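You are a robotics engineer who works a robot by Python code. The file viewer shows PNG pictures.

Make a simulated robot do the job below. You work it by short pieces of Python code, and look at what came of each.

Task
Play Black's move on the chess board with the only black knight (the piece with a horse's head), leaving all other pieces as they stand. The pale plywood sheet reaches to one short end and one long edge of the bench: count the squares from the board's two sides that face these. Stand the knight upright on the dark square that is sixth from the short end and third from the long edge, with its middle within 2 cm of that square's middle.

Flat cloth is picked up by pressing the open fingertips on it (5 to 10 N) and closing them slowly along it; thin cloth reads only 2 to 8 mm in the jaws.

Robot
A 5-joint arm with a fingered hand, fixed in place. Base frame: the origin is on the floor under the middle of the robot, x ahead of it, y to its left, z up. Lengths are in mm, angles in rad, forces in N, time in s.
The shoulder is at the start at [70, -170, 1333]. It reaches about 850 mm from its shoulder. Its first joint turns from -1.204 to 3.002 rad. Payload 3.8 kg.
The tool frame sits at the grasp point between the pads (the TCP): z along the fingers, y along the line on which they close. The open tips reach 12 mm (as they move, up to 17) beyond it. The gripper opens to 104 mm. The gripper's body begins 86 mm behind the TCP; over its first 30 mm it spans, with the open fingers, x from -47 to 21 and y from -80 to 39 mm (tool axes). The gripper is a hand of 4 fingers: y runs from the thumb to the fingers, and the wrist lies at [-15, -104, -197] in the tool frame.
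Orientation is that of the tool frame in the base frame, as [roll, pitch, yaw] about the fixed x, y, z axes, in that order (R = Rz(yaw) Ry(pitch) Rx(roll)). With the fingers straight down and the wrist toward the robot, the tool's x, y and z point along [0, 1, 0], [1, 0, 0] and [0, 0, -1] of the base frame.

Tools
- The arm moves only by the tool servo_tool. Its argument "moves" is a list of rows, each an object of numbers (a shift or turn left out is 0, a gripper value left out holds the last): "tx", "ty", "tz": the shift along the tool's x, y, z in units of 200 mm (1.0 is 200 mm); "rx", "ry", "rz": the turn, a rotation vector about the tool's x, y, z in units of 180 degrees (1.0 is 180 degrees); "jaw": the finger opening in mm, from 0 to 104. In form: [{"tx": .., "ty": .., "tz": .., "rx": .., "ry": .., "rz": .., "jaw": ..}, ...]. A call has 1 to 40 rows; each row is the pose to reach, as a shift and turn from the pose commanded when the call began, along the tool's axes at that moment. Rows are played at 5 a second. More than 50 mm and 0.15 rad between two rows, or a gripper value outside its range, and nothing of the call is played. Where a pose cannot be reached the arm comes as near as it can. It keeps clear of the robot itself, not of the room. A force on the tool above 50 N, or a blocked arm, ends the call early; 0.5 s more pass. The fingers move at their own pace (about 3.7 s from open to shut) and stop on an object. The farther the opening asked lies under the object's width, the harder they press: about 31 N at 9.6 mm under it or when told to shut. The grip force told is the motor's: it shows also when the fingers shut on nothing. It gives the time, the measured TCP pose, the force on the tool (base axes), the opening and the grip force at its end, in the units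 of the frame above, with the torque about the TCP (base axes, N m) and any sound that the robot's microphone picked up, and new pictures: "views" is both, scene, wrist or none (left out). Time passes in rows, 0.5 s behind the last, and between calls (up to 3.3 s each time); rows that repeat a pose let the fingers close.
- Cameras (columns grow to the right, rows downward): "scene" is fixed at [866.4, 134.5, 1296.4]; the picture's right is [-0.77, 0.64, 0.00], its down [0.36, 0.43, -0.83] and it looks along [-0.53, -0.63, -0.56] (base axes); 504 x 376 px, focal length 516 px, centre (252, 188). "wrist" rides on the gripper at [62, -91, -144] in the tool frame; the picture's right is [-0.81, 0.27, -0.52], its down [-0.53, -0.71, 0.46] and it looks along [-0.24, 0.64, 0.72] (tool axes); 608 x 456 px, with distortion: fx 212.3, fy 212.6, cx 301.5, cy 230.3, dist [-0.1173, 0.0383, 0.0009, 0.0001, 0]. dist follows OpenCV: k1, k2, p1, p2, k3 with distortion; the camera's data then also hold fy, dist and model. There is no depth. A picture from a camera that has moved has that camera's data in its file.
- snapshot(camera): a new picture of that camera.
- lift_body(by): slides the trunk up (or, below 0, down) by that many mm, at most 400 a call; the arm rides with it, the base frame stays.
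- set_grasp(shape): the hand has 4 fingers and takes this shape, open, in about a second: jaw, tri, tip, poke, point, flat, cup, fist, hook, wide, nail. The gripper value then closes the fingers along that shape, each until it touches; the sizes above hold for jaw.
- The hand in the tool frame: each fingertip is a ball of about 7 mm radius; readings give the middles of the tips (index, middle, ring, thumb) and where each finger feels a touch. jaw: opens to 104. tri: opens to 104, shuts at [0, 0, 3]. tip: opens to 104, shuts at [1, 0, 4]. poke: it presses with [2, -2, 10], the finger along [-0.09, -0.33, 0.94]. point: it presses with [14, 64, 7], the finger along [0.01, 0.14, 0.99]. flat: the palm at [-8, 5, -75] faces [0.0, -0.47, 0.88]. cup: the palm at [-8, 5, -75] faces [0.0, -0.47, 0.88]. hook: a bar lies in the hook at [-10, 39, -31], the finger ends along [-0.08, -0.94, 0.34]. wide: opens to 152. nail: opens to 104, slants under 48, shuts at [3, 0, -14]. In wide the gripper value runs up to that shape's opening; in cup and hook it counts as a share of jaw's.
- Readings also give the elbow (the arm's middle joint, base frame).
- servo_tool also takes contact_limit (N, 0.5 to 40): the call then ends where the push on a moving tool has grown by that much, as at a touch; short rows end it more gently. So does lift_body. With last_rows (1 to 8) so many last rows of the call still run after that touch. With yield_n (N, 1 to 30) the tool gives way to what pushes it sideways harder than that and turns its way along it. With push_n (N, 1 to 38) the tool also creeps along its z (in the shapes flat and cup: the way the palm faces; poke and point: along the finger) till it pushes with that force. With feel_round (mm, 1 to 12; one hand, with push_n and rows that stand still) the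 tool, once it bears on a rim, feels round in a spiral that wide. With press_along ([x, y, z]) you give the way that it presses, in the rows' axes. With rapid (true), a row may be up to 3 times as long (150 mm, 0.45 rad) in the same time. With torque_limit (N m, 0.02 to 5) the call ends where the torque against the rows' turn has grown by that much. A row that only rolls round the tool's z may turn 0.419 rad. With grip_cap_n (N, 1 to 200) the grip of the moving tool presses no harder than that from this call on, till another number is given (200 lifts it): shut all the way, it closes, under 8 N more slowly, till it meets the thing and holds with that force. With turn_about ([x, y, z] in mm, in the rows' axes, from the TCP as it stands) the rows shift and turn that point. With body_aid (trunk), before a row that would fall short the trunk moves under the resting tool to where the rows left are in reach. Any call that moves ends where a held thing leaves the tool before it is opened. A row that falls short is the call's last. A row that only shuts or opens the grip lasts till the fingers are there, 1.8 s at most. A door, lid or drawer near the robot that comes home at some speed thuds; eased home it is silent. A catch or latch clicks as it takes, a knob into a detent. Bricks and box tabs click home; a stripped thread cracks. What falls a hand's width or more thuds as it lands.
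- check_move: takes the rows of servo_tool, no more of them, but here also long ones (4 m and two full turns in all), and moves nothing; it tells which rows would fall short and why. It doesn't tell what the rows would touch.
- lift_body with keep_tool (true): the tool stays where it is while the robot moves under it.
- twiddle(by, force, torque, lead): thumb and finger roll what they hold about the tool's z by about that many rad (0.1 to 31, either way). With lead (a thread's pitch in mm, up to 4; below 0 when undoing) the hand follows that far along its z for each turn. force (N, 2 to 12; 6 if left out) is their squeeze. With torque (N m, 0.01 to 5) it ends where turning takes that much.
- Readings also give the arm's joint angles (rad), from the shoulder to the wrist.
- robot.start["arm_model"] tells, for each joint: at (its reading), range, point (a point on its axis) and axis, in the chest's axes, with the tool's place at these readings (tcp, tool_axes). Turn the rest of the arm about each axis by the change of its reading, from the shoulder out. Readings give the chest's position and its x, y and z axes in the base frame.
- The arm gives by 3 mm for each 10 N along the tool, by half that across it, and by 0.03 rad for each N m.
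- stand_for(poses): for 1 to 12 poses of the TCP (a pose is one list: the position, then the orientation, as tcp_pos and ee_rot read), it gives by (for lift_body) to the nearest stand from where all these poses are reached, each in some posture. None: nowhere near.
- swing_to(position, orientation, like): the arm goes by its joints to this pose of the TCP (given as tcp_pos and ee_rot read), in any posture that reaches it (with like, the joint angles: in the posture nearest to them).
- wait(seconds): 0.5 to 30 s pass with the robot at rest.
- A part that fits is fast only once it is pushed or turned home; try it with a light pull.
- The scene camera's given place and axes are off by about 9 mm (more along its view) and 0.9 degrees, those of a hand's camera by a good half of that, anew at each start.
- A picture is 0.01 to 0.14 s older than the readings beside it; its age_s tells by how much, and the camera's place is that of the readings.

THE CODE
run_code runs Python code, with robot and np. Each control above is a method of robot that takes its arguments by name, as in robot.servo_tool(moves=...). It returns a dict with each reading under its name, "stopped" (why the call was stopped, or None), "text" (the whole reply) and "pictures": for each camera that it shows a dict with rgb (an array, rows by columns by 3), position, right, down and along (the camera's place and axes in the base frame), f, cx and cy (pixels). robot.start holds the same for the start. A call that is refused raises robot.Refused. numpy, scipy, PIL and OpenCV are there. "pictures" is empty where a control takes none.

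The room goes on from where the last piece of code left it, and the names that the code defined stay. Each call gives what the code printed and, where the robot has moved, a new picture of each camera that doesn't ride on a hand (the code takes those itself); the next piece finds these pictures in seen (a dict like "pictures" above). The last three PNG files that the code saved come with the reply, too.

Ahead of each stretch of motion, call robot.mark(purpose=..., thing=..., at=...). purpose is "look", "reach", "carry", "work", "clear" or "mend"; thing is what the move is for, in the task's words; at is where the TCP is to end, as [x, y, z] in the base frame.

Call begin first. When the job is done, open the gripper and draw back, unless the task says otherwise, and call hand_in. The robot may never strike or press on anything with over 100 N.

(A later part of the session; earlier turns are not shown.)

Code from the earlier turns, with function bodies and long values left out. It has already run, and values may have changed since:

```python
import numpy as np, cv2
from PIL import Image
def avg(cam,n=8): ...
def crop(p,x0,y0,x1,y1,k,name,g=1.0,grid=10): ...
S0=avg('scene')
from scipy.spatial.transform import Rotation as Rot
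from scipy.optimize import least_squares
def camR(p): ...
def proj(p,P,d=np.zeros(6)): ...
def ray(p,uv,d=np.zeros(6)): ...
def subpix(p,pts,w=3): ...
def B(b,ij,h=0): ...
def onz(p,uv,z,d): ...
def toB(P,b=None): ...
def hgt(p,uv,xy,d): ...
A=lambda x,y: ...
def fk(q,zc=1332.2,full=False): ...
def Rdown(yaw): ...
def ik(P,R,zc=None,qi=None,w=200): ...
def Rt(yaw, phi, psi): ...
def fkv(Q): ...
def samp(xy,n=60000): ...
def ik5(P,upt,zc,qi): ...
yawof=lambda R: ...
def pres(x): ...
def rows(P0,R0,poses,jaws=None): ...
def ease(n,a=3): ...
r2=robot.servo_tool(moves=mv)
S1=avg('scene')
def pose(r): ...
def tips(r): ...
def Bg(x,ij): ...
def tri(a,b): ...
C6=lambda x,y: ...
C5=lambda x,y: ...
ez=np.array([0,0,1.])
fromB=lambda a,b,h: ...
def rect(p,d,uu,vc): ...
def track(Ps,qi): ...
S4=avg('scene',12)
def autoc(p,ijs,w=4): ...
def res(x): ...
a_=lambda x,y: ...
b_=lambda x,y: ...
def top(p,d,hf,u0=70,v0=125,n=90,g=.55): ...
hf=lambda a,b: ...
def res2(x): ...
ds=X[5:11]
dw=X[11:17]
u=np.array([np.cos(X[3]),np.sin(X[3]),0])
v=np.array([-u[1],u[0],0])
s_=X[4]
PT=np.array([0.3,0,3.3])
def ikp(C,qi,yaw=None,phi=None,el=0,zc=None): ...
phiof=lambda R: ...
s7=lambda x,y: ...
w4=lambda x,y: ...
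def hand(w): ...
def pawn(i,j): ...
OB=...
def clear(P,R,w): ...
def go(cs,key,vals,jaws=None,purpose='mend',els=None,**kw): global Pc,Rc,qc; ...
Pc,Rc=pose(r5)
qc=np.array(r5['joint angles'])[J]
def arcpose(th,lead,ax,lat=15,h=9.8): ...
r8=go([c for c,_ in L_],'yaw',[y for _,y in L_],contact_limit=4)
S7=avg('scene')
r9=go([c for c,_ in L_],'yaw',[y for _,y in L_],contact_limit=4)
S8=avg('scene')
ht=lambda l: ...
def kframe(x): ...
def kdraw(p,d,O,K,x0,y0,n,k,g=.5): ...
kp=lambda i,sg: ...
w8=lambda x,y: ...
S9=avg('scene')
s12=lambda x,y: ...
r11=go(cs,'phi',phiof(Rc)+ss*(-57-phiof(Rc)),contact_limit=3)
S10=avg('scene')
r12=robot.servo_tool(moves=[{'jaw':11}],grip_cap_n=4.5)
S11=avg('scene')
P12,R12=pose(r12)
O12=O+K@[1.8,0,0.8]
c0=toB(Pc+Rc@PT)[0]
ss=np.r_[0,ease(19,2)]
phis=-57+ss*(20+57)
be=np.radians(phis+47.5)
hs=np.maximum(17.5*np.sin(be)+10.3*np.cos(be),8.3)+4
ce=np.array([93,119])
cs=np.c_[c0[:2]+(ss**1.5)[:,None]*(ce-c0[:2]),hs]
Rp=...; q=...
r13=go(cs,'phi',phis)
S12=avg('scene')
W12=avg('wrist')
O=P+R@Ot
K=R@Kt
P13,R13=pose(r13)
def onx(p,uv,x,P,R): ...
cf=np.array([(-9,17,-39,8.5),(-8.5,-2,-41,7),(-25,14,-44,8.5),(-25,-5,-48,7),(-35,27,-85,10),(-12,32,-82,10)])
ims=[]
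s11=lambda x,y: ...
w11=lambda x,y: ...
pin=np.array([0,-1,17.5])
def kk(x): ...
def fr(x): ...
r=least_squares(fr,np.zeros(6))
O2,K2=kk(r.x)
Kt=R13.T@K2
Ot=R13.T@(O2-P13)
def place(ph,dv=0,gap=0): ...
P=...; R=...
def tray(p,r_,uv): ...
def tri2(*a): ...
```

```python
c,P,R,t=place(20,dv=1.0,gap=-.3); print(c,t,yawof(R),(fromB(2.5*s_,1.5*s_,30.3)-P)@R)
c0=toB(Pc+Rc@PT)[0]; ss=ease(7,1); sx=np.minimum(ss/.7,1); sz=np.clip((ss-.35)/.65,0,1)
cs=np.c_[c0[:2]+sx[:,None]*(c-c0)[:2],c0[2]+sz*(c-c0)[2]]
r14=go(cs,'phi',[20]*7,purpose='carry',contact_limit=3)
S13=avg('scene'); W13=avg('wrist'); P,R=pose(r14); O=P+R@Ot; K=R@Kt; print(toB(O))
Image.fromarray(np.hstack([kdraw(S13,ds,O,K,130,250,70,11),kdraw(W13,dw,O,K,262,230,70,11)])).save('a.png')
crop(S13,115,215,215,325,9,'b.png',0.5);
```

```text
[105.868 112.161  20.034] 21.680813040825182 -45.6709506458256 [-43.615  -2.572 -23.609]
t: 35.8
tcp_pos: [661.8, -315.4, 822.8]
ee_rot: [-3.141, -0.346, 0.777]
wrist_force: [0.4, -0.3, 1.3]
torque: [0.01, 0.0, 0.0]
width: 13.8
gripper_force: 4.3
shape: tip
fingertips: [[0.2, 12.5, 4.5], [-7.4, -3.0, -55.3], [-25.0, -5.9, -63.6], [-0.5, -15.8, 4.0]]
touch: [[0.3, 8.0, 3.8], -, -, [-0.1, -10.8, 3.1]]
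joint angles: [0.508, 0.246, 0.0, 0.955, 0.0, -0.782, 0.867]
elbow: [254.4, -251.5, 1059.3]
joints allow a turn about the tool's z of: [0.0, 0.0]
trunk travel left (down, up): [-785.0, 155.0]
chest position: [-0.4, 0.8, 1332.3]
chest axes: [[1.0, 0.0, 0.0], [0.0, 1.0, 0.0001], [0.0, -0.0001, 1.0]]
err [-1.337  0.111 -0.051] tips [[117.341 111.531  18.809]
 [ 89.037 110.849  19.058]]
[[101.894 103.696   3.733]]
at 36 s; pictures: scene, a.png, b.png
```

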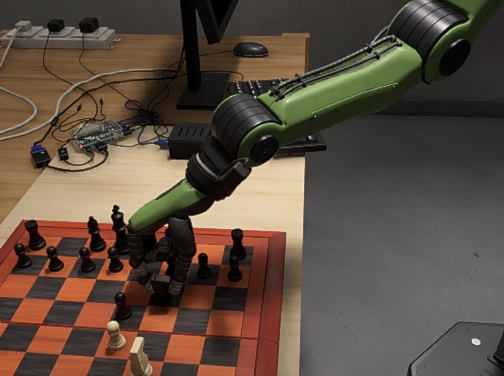

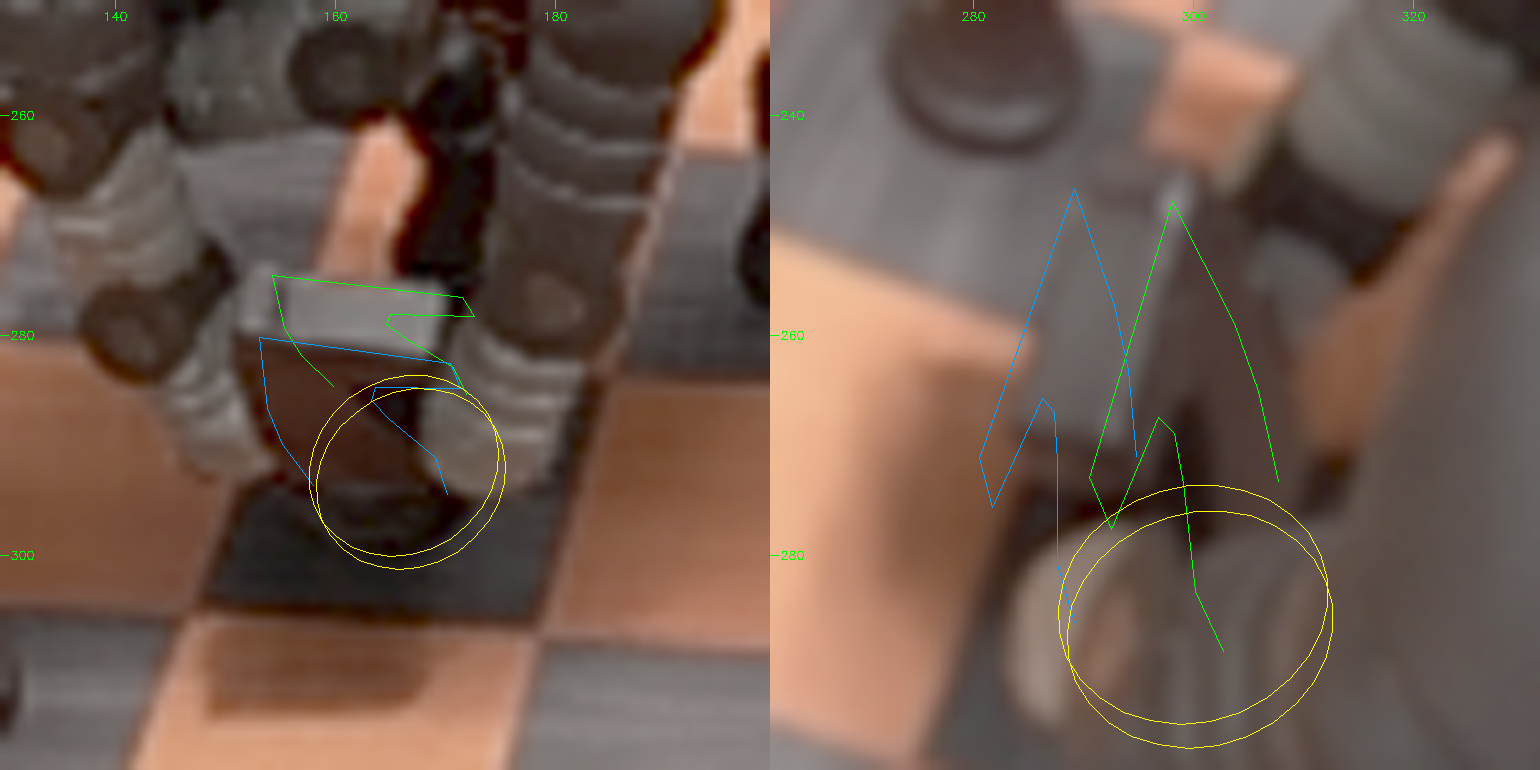

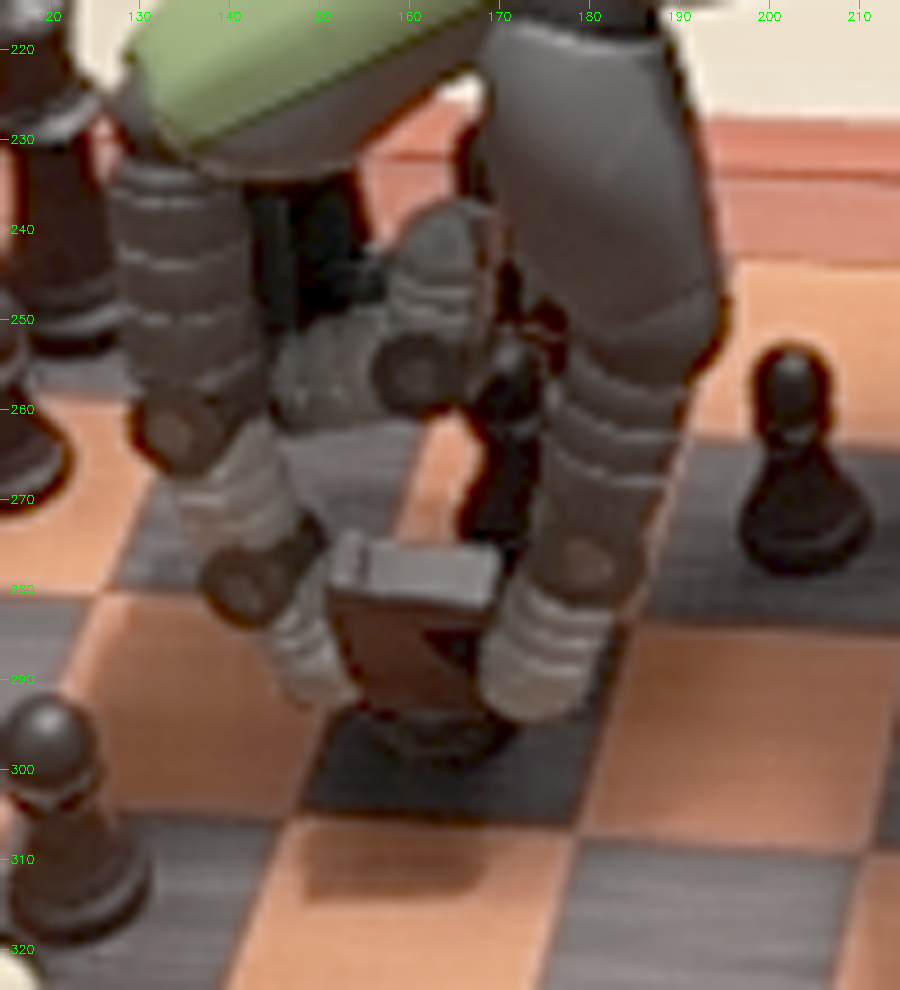

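```python
c0=toB(Pc+Rc@PT)[0]; ss=ease(7,1); tt=np.radians(21.5*(1-ss*.92)); t0=np.radians(21.5)
fv=lambda t:17.5*np.sin(t)-10.3*np.cos(t); fh=lambda t:17.5*np.cos(t)+10.3*np.sin(t)
cs=np.c_[c0[0]+0*ss,c0[1]+fv(tt)-fv(t0),c0[2]+fh(tt)-fh(t0)-np.interp(ss,[0,.2,1],[.5,1.0,.7])]; print(cs)
r15=go(cs,'phi',[20]*7,purpose='carry',contact_limit=5,grip_cap_n=3)
S14=avg('scene'); W14=avg('wrist'); P,R=pose(r15); O=P+R@Ot; K=R@Kt
Image.fromarray(np.hstack([kdraw(S14,ds,O,K,130,250,70,11),kdraw(W14,dw,O,K,262,230,70,11)])).save('a.png')
crop(S14,115,215,215,325,9,'b.png',0.5);
```

```text
[[105.868 111.586  19.226]
 [105.868 110.444  18.705]
 [105.868 109.319  18.454]
 [105.868 108.213  18.139]
 [105.868 107.131  17.76 ]
 [105.868 106.077  17.321]
 [105.868 105.561  17.078]]
t: 37.7
tcp_pos: [656.9, -321.0, 820.6]
ee_rot: [-3.142, -0.345, 0.767]
wrist_force: [0.2, -0.3, 0.1]
torque: [0.0, -0.01, 0.0]
width: 13.6
gripper_force: 3.0
shape: tip
fingertips: [[1.2, 11.8, 5.0], [-9.1, -3.7, -52.0], [-25.0, -6.8, -59.9], [-0.5, -15.8, 4.0]]
touch: [[0.4, 6.9, 4.0], -, -, [0.7, -10.5, 2.7]]
joint angles: [0.492, 0.253, 0.0, 0.967, 0.0, -0.782, 0.88]
elbow: [250.2, -254.3, 1059.7]
joints allow a turn about the tool's z of: [0.0, 0.0]
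trunk travel left (down, up): [-785.0, 155.0]
chest position: [-0.4, 0.6, 1332.2]
chest axes: [[1.0, 0.0, 0.0], [0.0, 1.0, 0.0002], [0.0, -0.0002, 1.0]]
err [-1.545 -0.846  0.705] tips [[117.196 105.095  16.487]
 [ 89.569 103.585  16.842]]
at 38 s; pictures: scene, a.png, b.png
```

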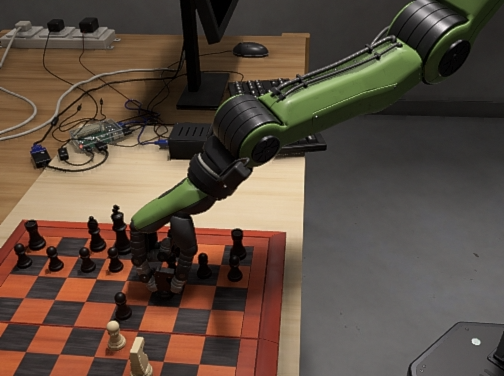

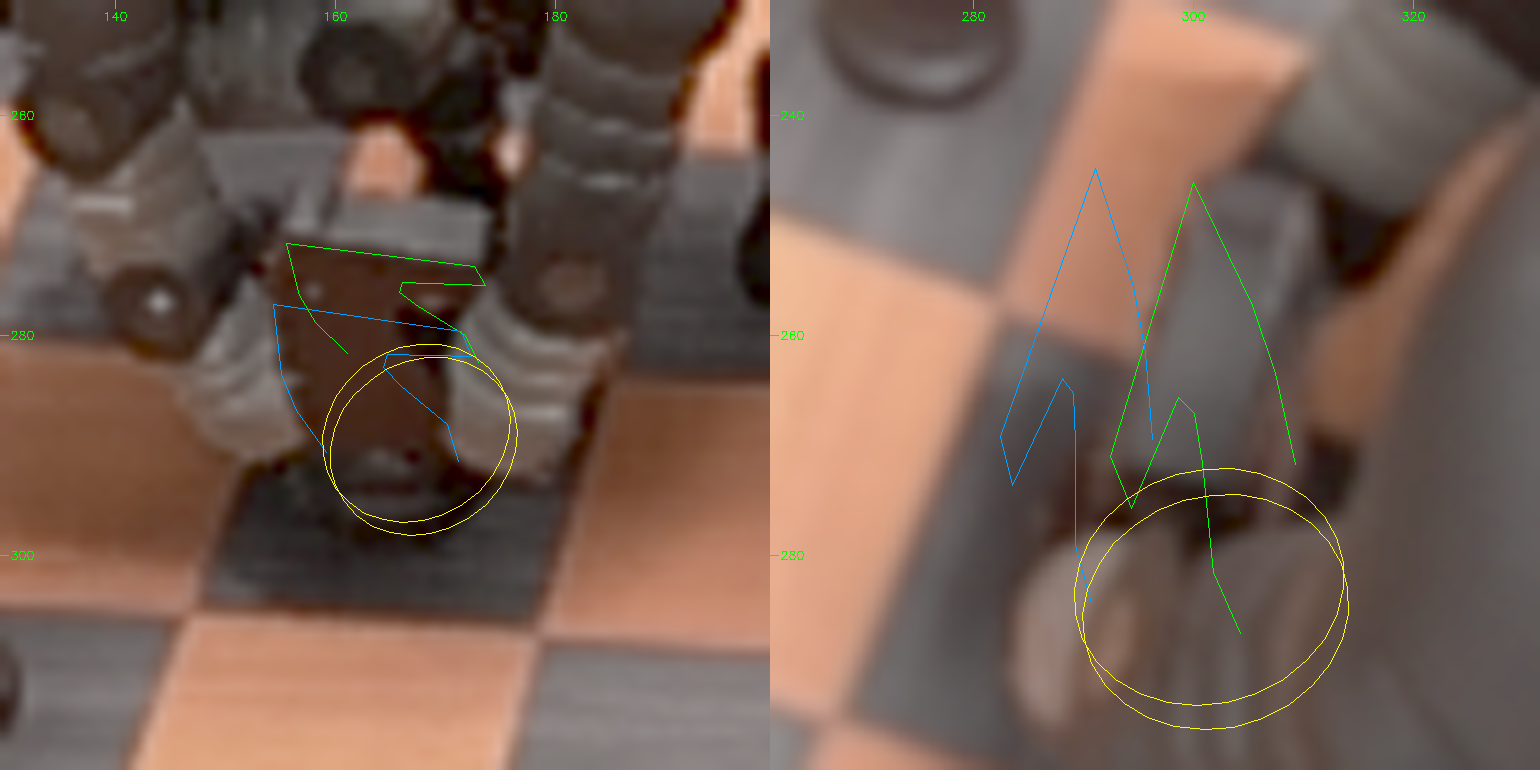

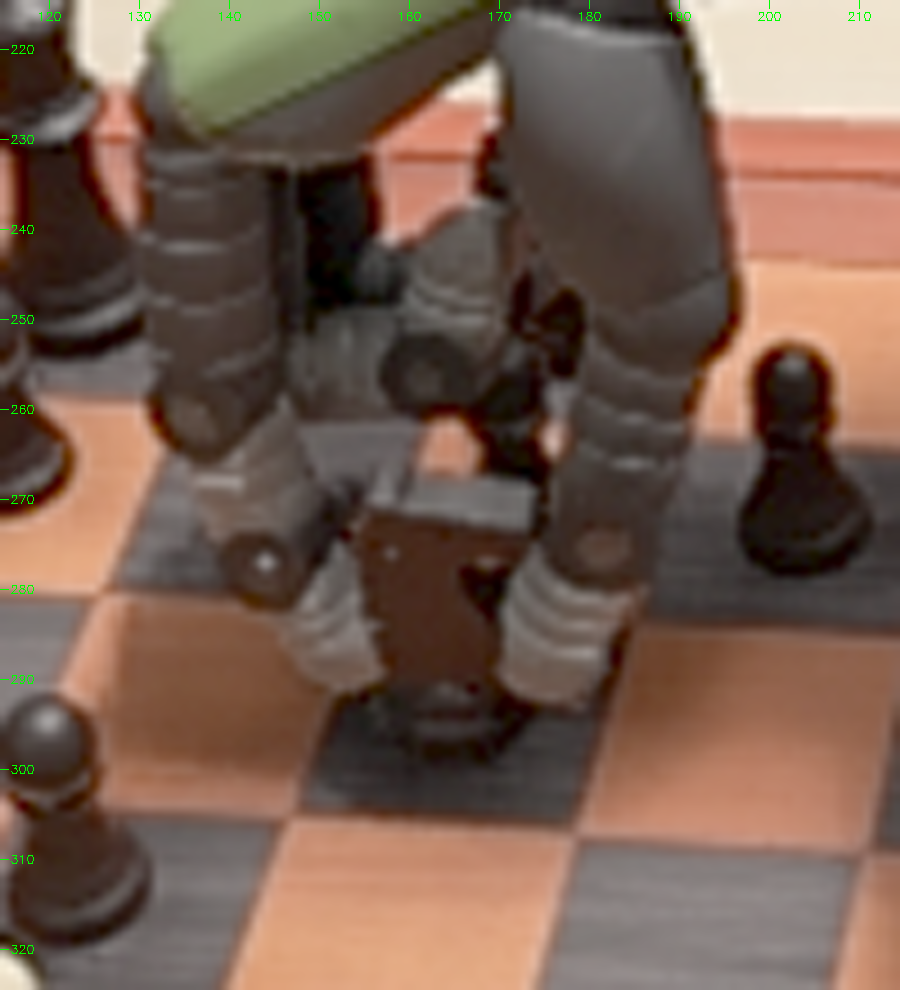

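```python
def fr(x):
    O2,K2=kk(x); pp=np.array([kp(3,1),kp(3,-1),kp(4,1),kp(4,-1)])@K2.T+O2
    return np.r_[(proj(S14,pp,ds)-[s11(300,180),s11(287,228),s11(490,208),s11(483,257)]).ravel(),(proj(W14,pp,dw)-[w11(1315,190),w11(1205,175),w11(1225,490),w11(1125,468)]).ravel(),x[:3]/.7,x[3:]/.5]
r=least_squares(fr,np.zeros(6)); O2,K2=kk(r.x); print(r.x,r.fun,K2[:,2]@np.c_[u,v,ez],np.degrees(np.arccos(K2[2,2])),toB(O2),2.5*s_)
```

```text
[ 0.171 -0.274 -0.347  0.135 -0.209  0.07 ] [-3.681 -3.704 -3.661 -3.37  -4.034 -3.715 -4.479 -3.159 -2.555  3.463 -1.893  2.51  -0.901  2.452 -2.331  1.723  0.244 -0.392 -0.495  0.27  -0.417
  0.139] [-0.044  0.138  0.99 ] 8.292387211507252 [[103.914 100.261  -0.125]] 102.85842652280971
at 38 s; pictures: none, as the robot has not moved
```

```python
s11=lambda x,y:(x/11-.5+130,y/11-.5+250)
r=least_squares(fr,np.zeros(6)); O2,K2=kk(r.x); print(r.x,r.fun,K2[:,2]@np.c_[u,v,ez],np.degrees(np.arccos(K2[2,2])),toB(O2),2.5*s_)
```

```text
[ 0.23  -0.228  0.694  0.193 -0.195  0.057] [ 0.129  0.301  0.114  0.502 -0.204 -0.191 -0.683  0.226 -0.693  1.682  0.02   0.57   1.054 -0.035 -0.398 -0.926  0.328 -0.325  0.991  0.386 -0.391
  0.113] [0.01  0.108 0.994] 6.210495447801626 [[102.995 100.852   0.804]] 102.85842652280971
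at 38 s; pictures: none, as the robot has not moved
```

```python
robot.mark(purpose='clear',thing='the black knight',at=Pc.round(1).tolist())
r16=robot.servo_tool(moves=[{'jaw':38}]); print(r16['text'])
S15=avg('scene'); W15=avg('wrist'); print(toB(tips(r16)))
crop(S15,115,215,215,325,9,'a.png',0.5); crop(W15,235,215,355,335,8,'b.png',0.5,20);
```

```text
t: 39.2
tcp_pos: [657.0, -321.1, 820.4]
ee_rot: [3.14, -0.346, 0.77]
wrist_force: [-0.3, -0.6, -0.1]
mean force: [0.04, 0.08, -0.01]
torque: [0.01, 0.02, 0.0]
width: 34.9
gripper_force: 0.1
shape: tip
fingertips: [[0.2, 25.9, 3.8], [-7.3, -4.0, -48.3], [-25.3, -6.9, -55.0], [0.7, -27.5, 2.8]]
joint angles: [0.492, 0.253, 0.0, 0.965, 0.0, -0.78, 0.88]
elbow: [251.1, -253.2, 1058.3]
joints allow a turn about the tool's z of: [0.0, 0.0]
trunk travel left (down, up): [-785.0, 155.0]
chest position: [-0.3, 0.7, 1332.2]
chest axes: [[1.0, 0.0, 0.0], [0.0, 1.0, 0.0002], [0.0, -0.0002, 1.0]]
[[131.416 103.601  17.113]
 [ 78.02  104.421  18.144]]
at 39 s; pictures: scene, a.png, b.png
```

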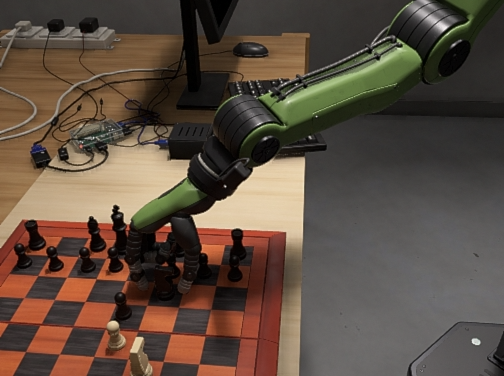

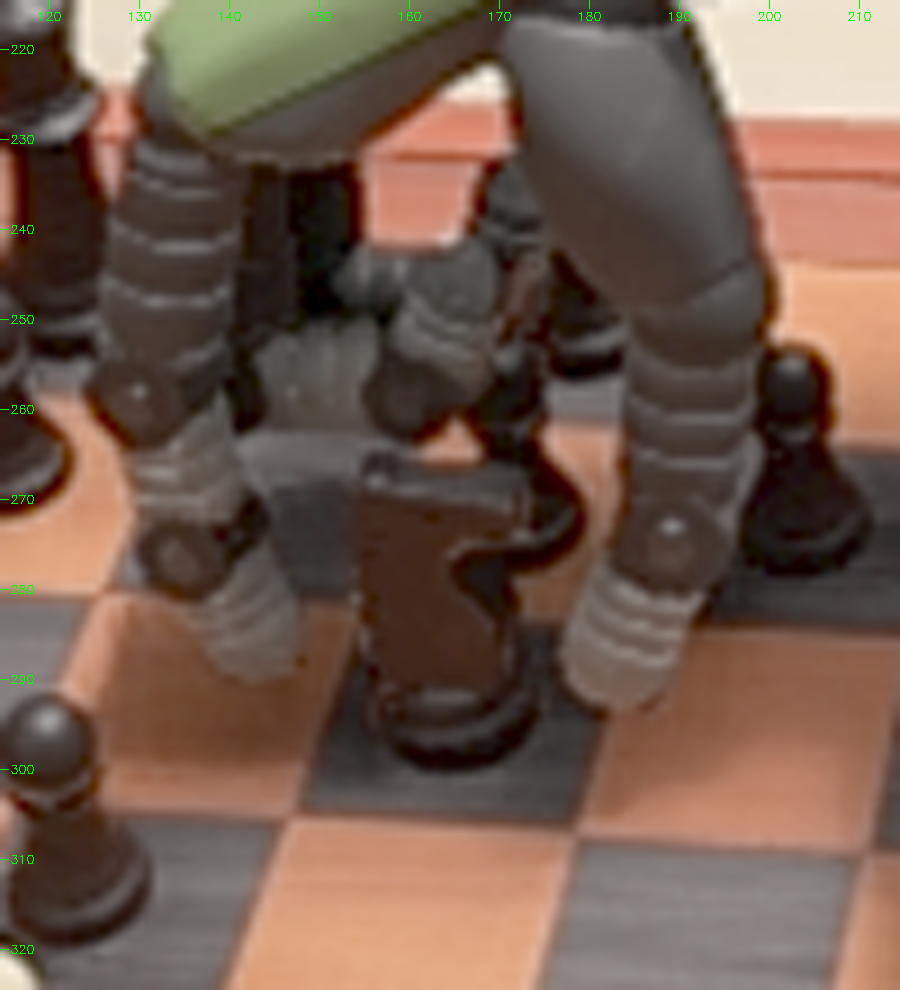

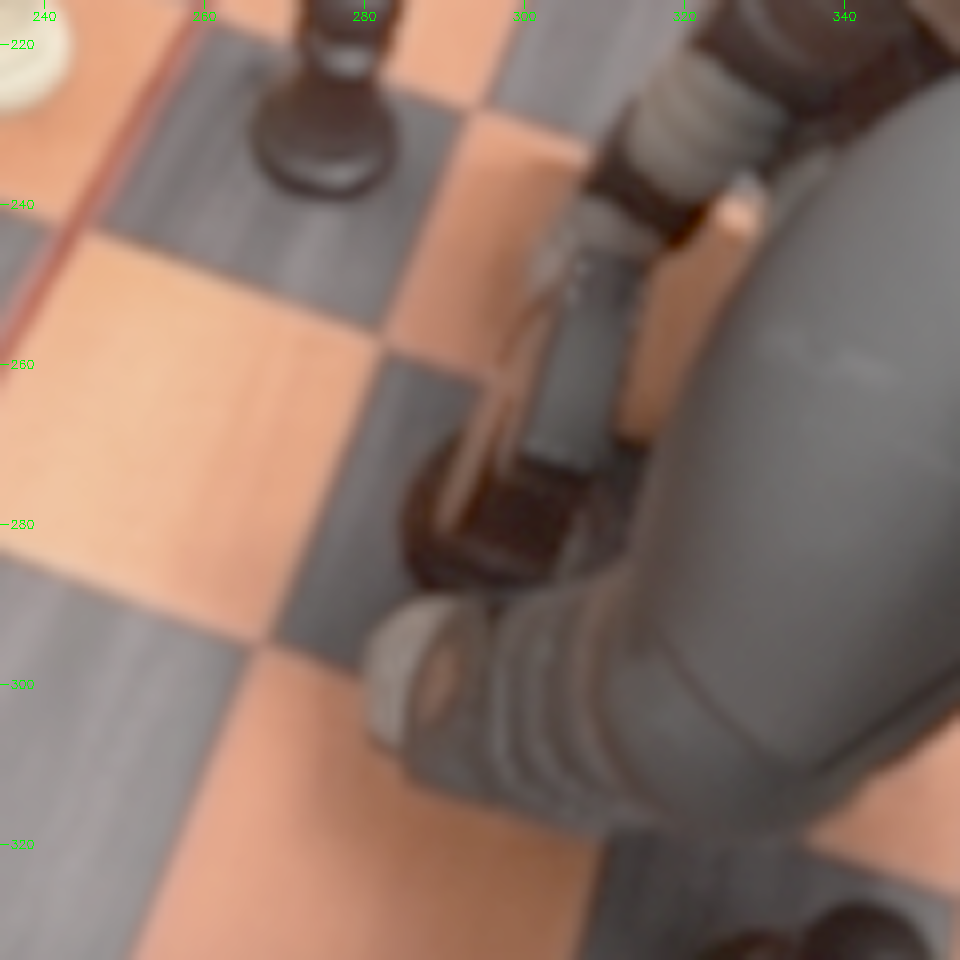

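```python
c0=toB(Pc+Rc@PT)[0]; ss=ease(16,3); hh=c0[2]+ss*(175-c0[2]); b=np.clip((hh-70)/105,0,1)**2
cs=np.c_[c0[0]-3*np.clip((hh-c0[2])/12,0,1)-70*b,c0[1]-30*b,hh]
r17=go(cs,'phi',[20]*16,jaws=np.where(hh<60,38,104),purpose='clear')
S16=avg('scene',12); W16=avg('wrist',12)
crop(S16,0,195,300,376,5,'a.png',0.7)
df=np.abs(S16['rgb'].astype(int)-S0['rgb']).max(2)[195:,:300]
Image.fromarray(cv2.resize(np.clip(df*3,0,255).astype(np.uint8),None,fx=4,fy=4)).save('b.png')
im=crop(W16,160,120,360,320,5,'c.png',0.7,20)
```

```text
t: 43.1
tcp_pos: [585.6, -287.8, 978.5]
ee_rot: [-3.139, -0.351, 0.691]
wrist_force: [-0.1, -0.1, 0.4]
torque: [0.0, 0.0, -0.02]
width: 95.9
gripper_force: 0.1
shape: tip
fingertips: [[0.3, 57.3, 2.9], [-7.3, -4.0, -48.3], [-25.3, -6.9, -55.0], [-0.1, -60.2, 1.0]]
joint angles: [0.321, 0.309, 0.0, 1.81, 0.0, -1.48, 1.0]
elbow: [199.0, -274.5, 1037.2]
joints allow a turn about the tool's z of: [0.0, 0.0]
trunk travel left (down, up): [-785.0, 155.0]
chest position: [-0.4, 0.7, 1332.2]
chest axes: [[1.0, 0.0, 0.0], [0.0, 1.0, 0.0002], [0.0, -0.0002, 1.0]]
err [-0.039  1.654  0.683] tips [[ 88.716  71.39  175.922]
 [-28.392  80.983 177.855]]
at 56 s; pictures: scene, a.png, b.png, c.png
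```

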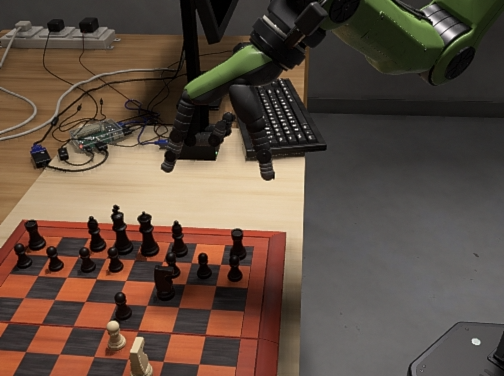

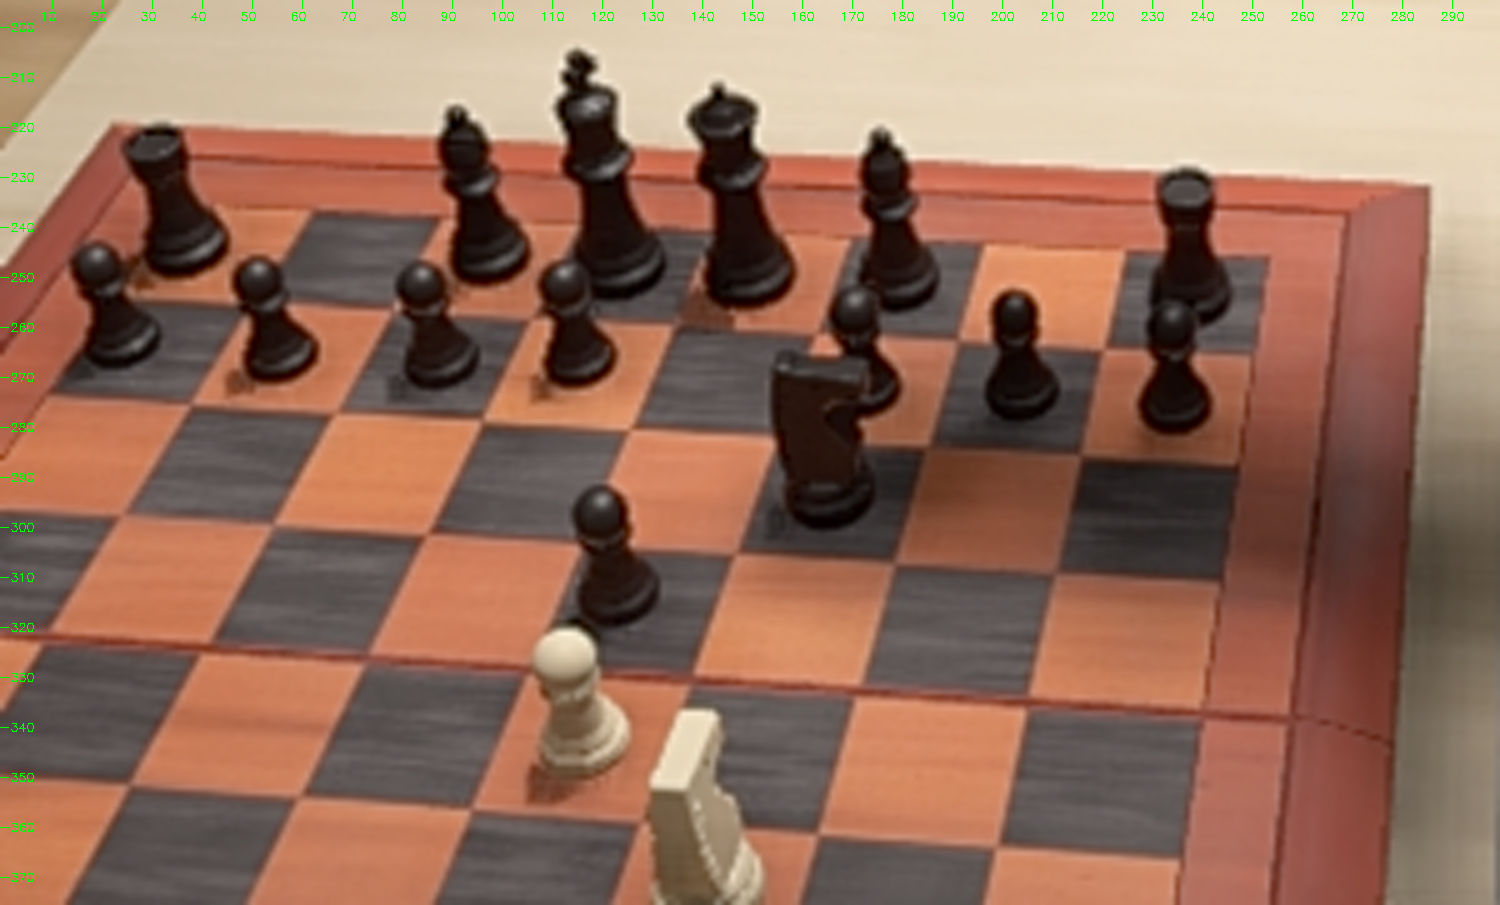

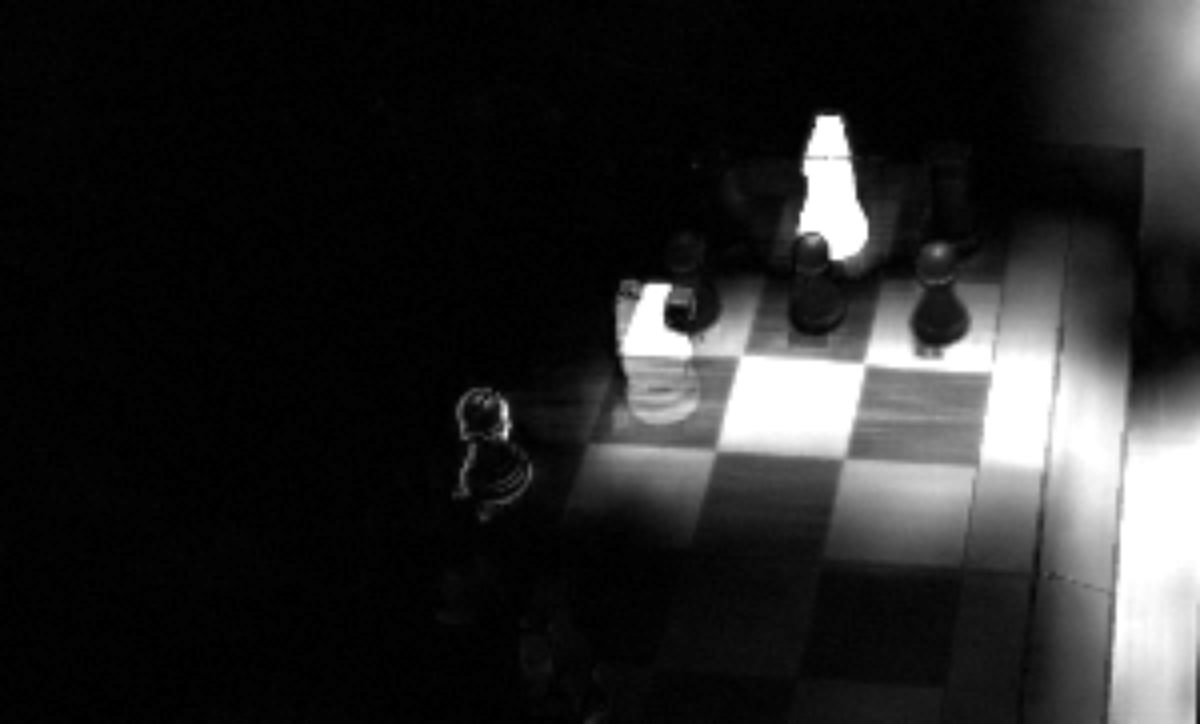

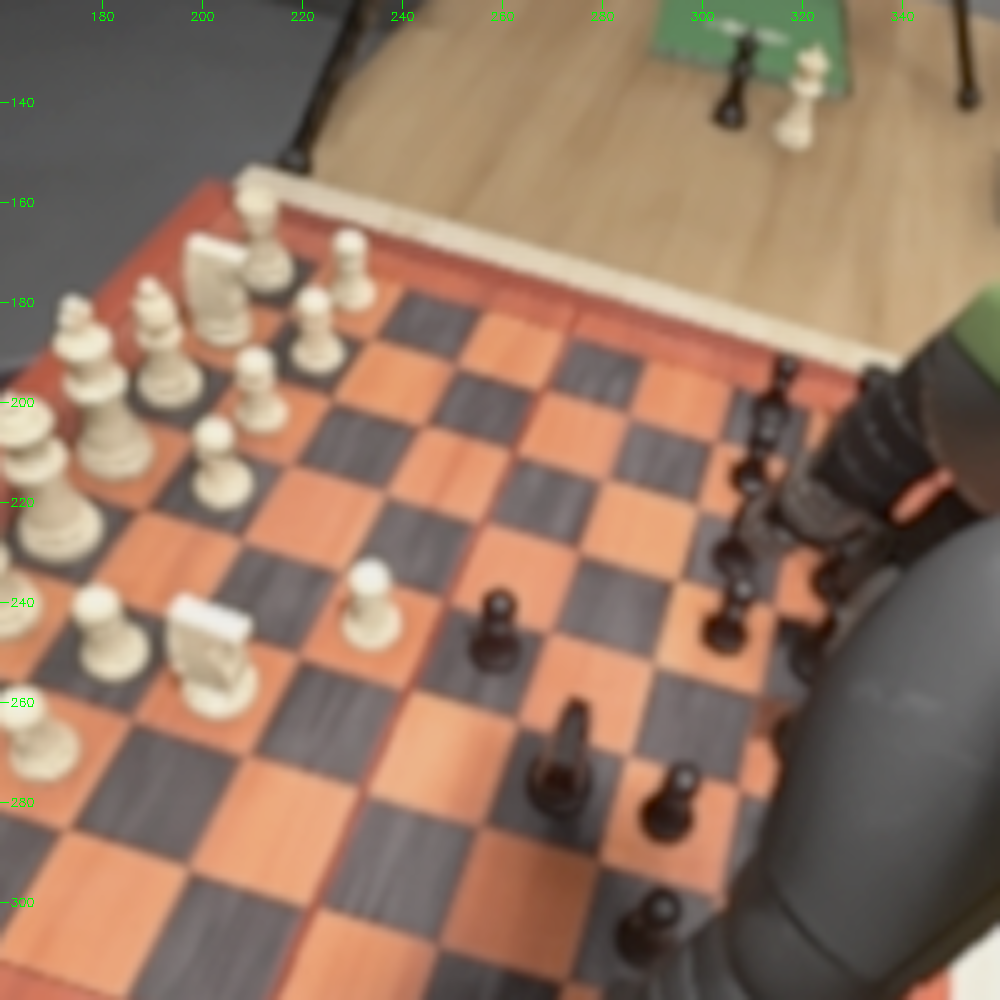

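Request:
hand_in()

```text
Handed in.
```

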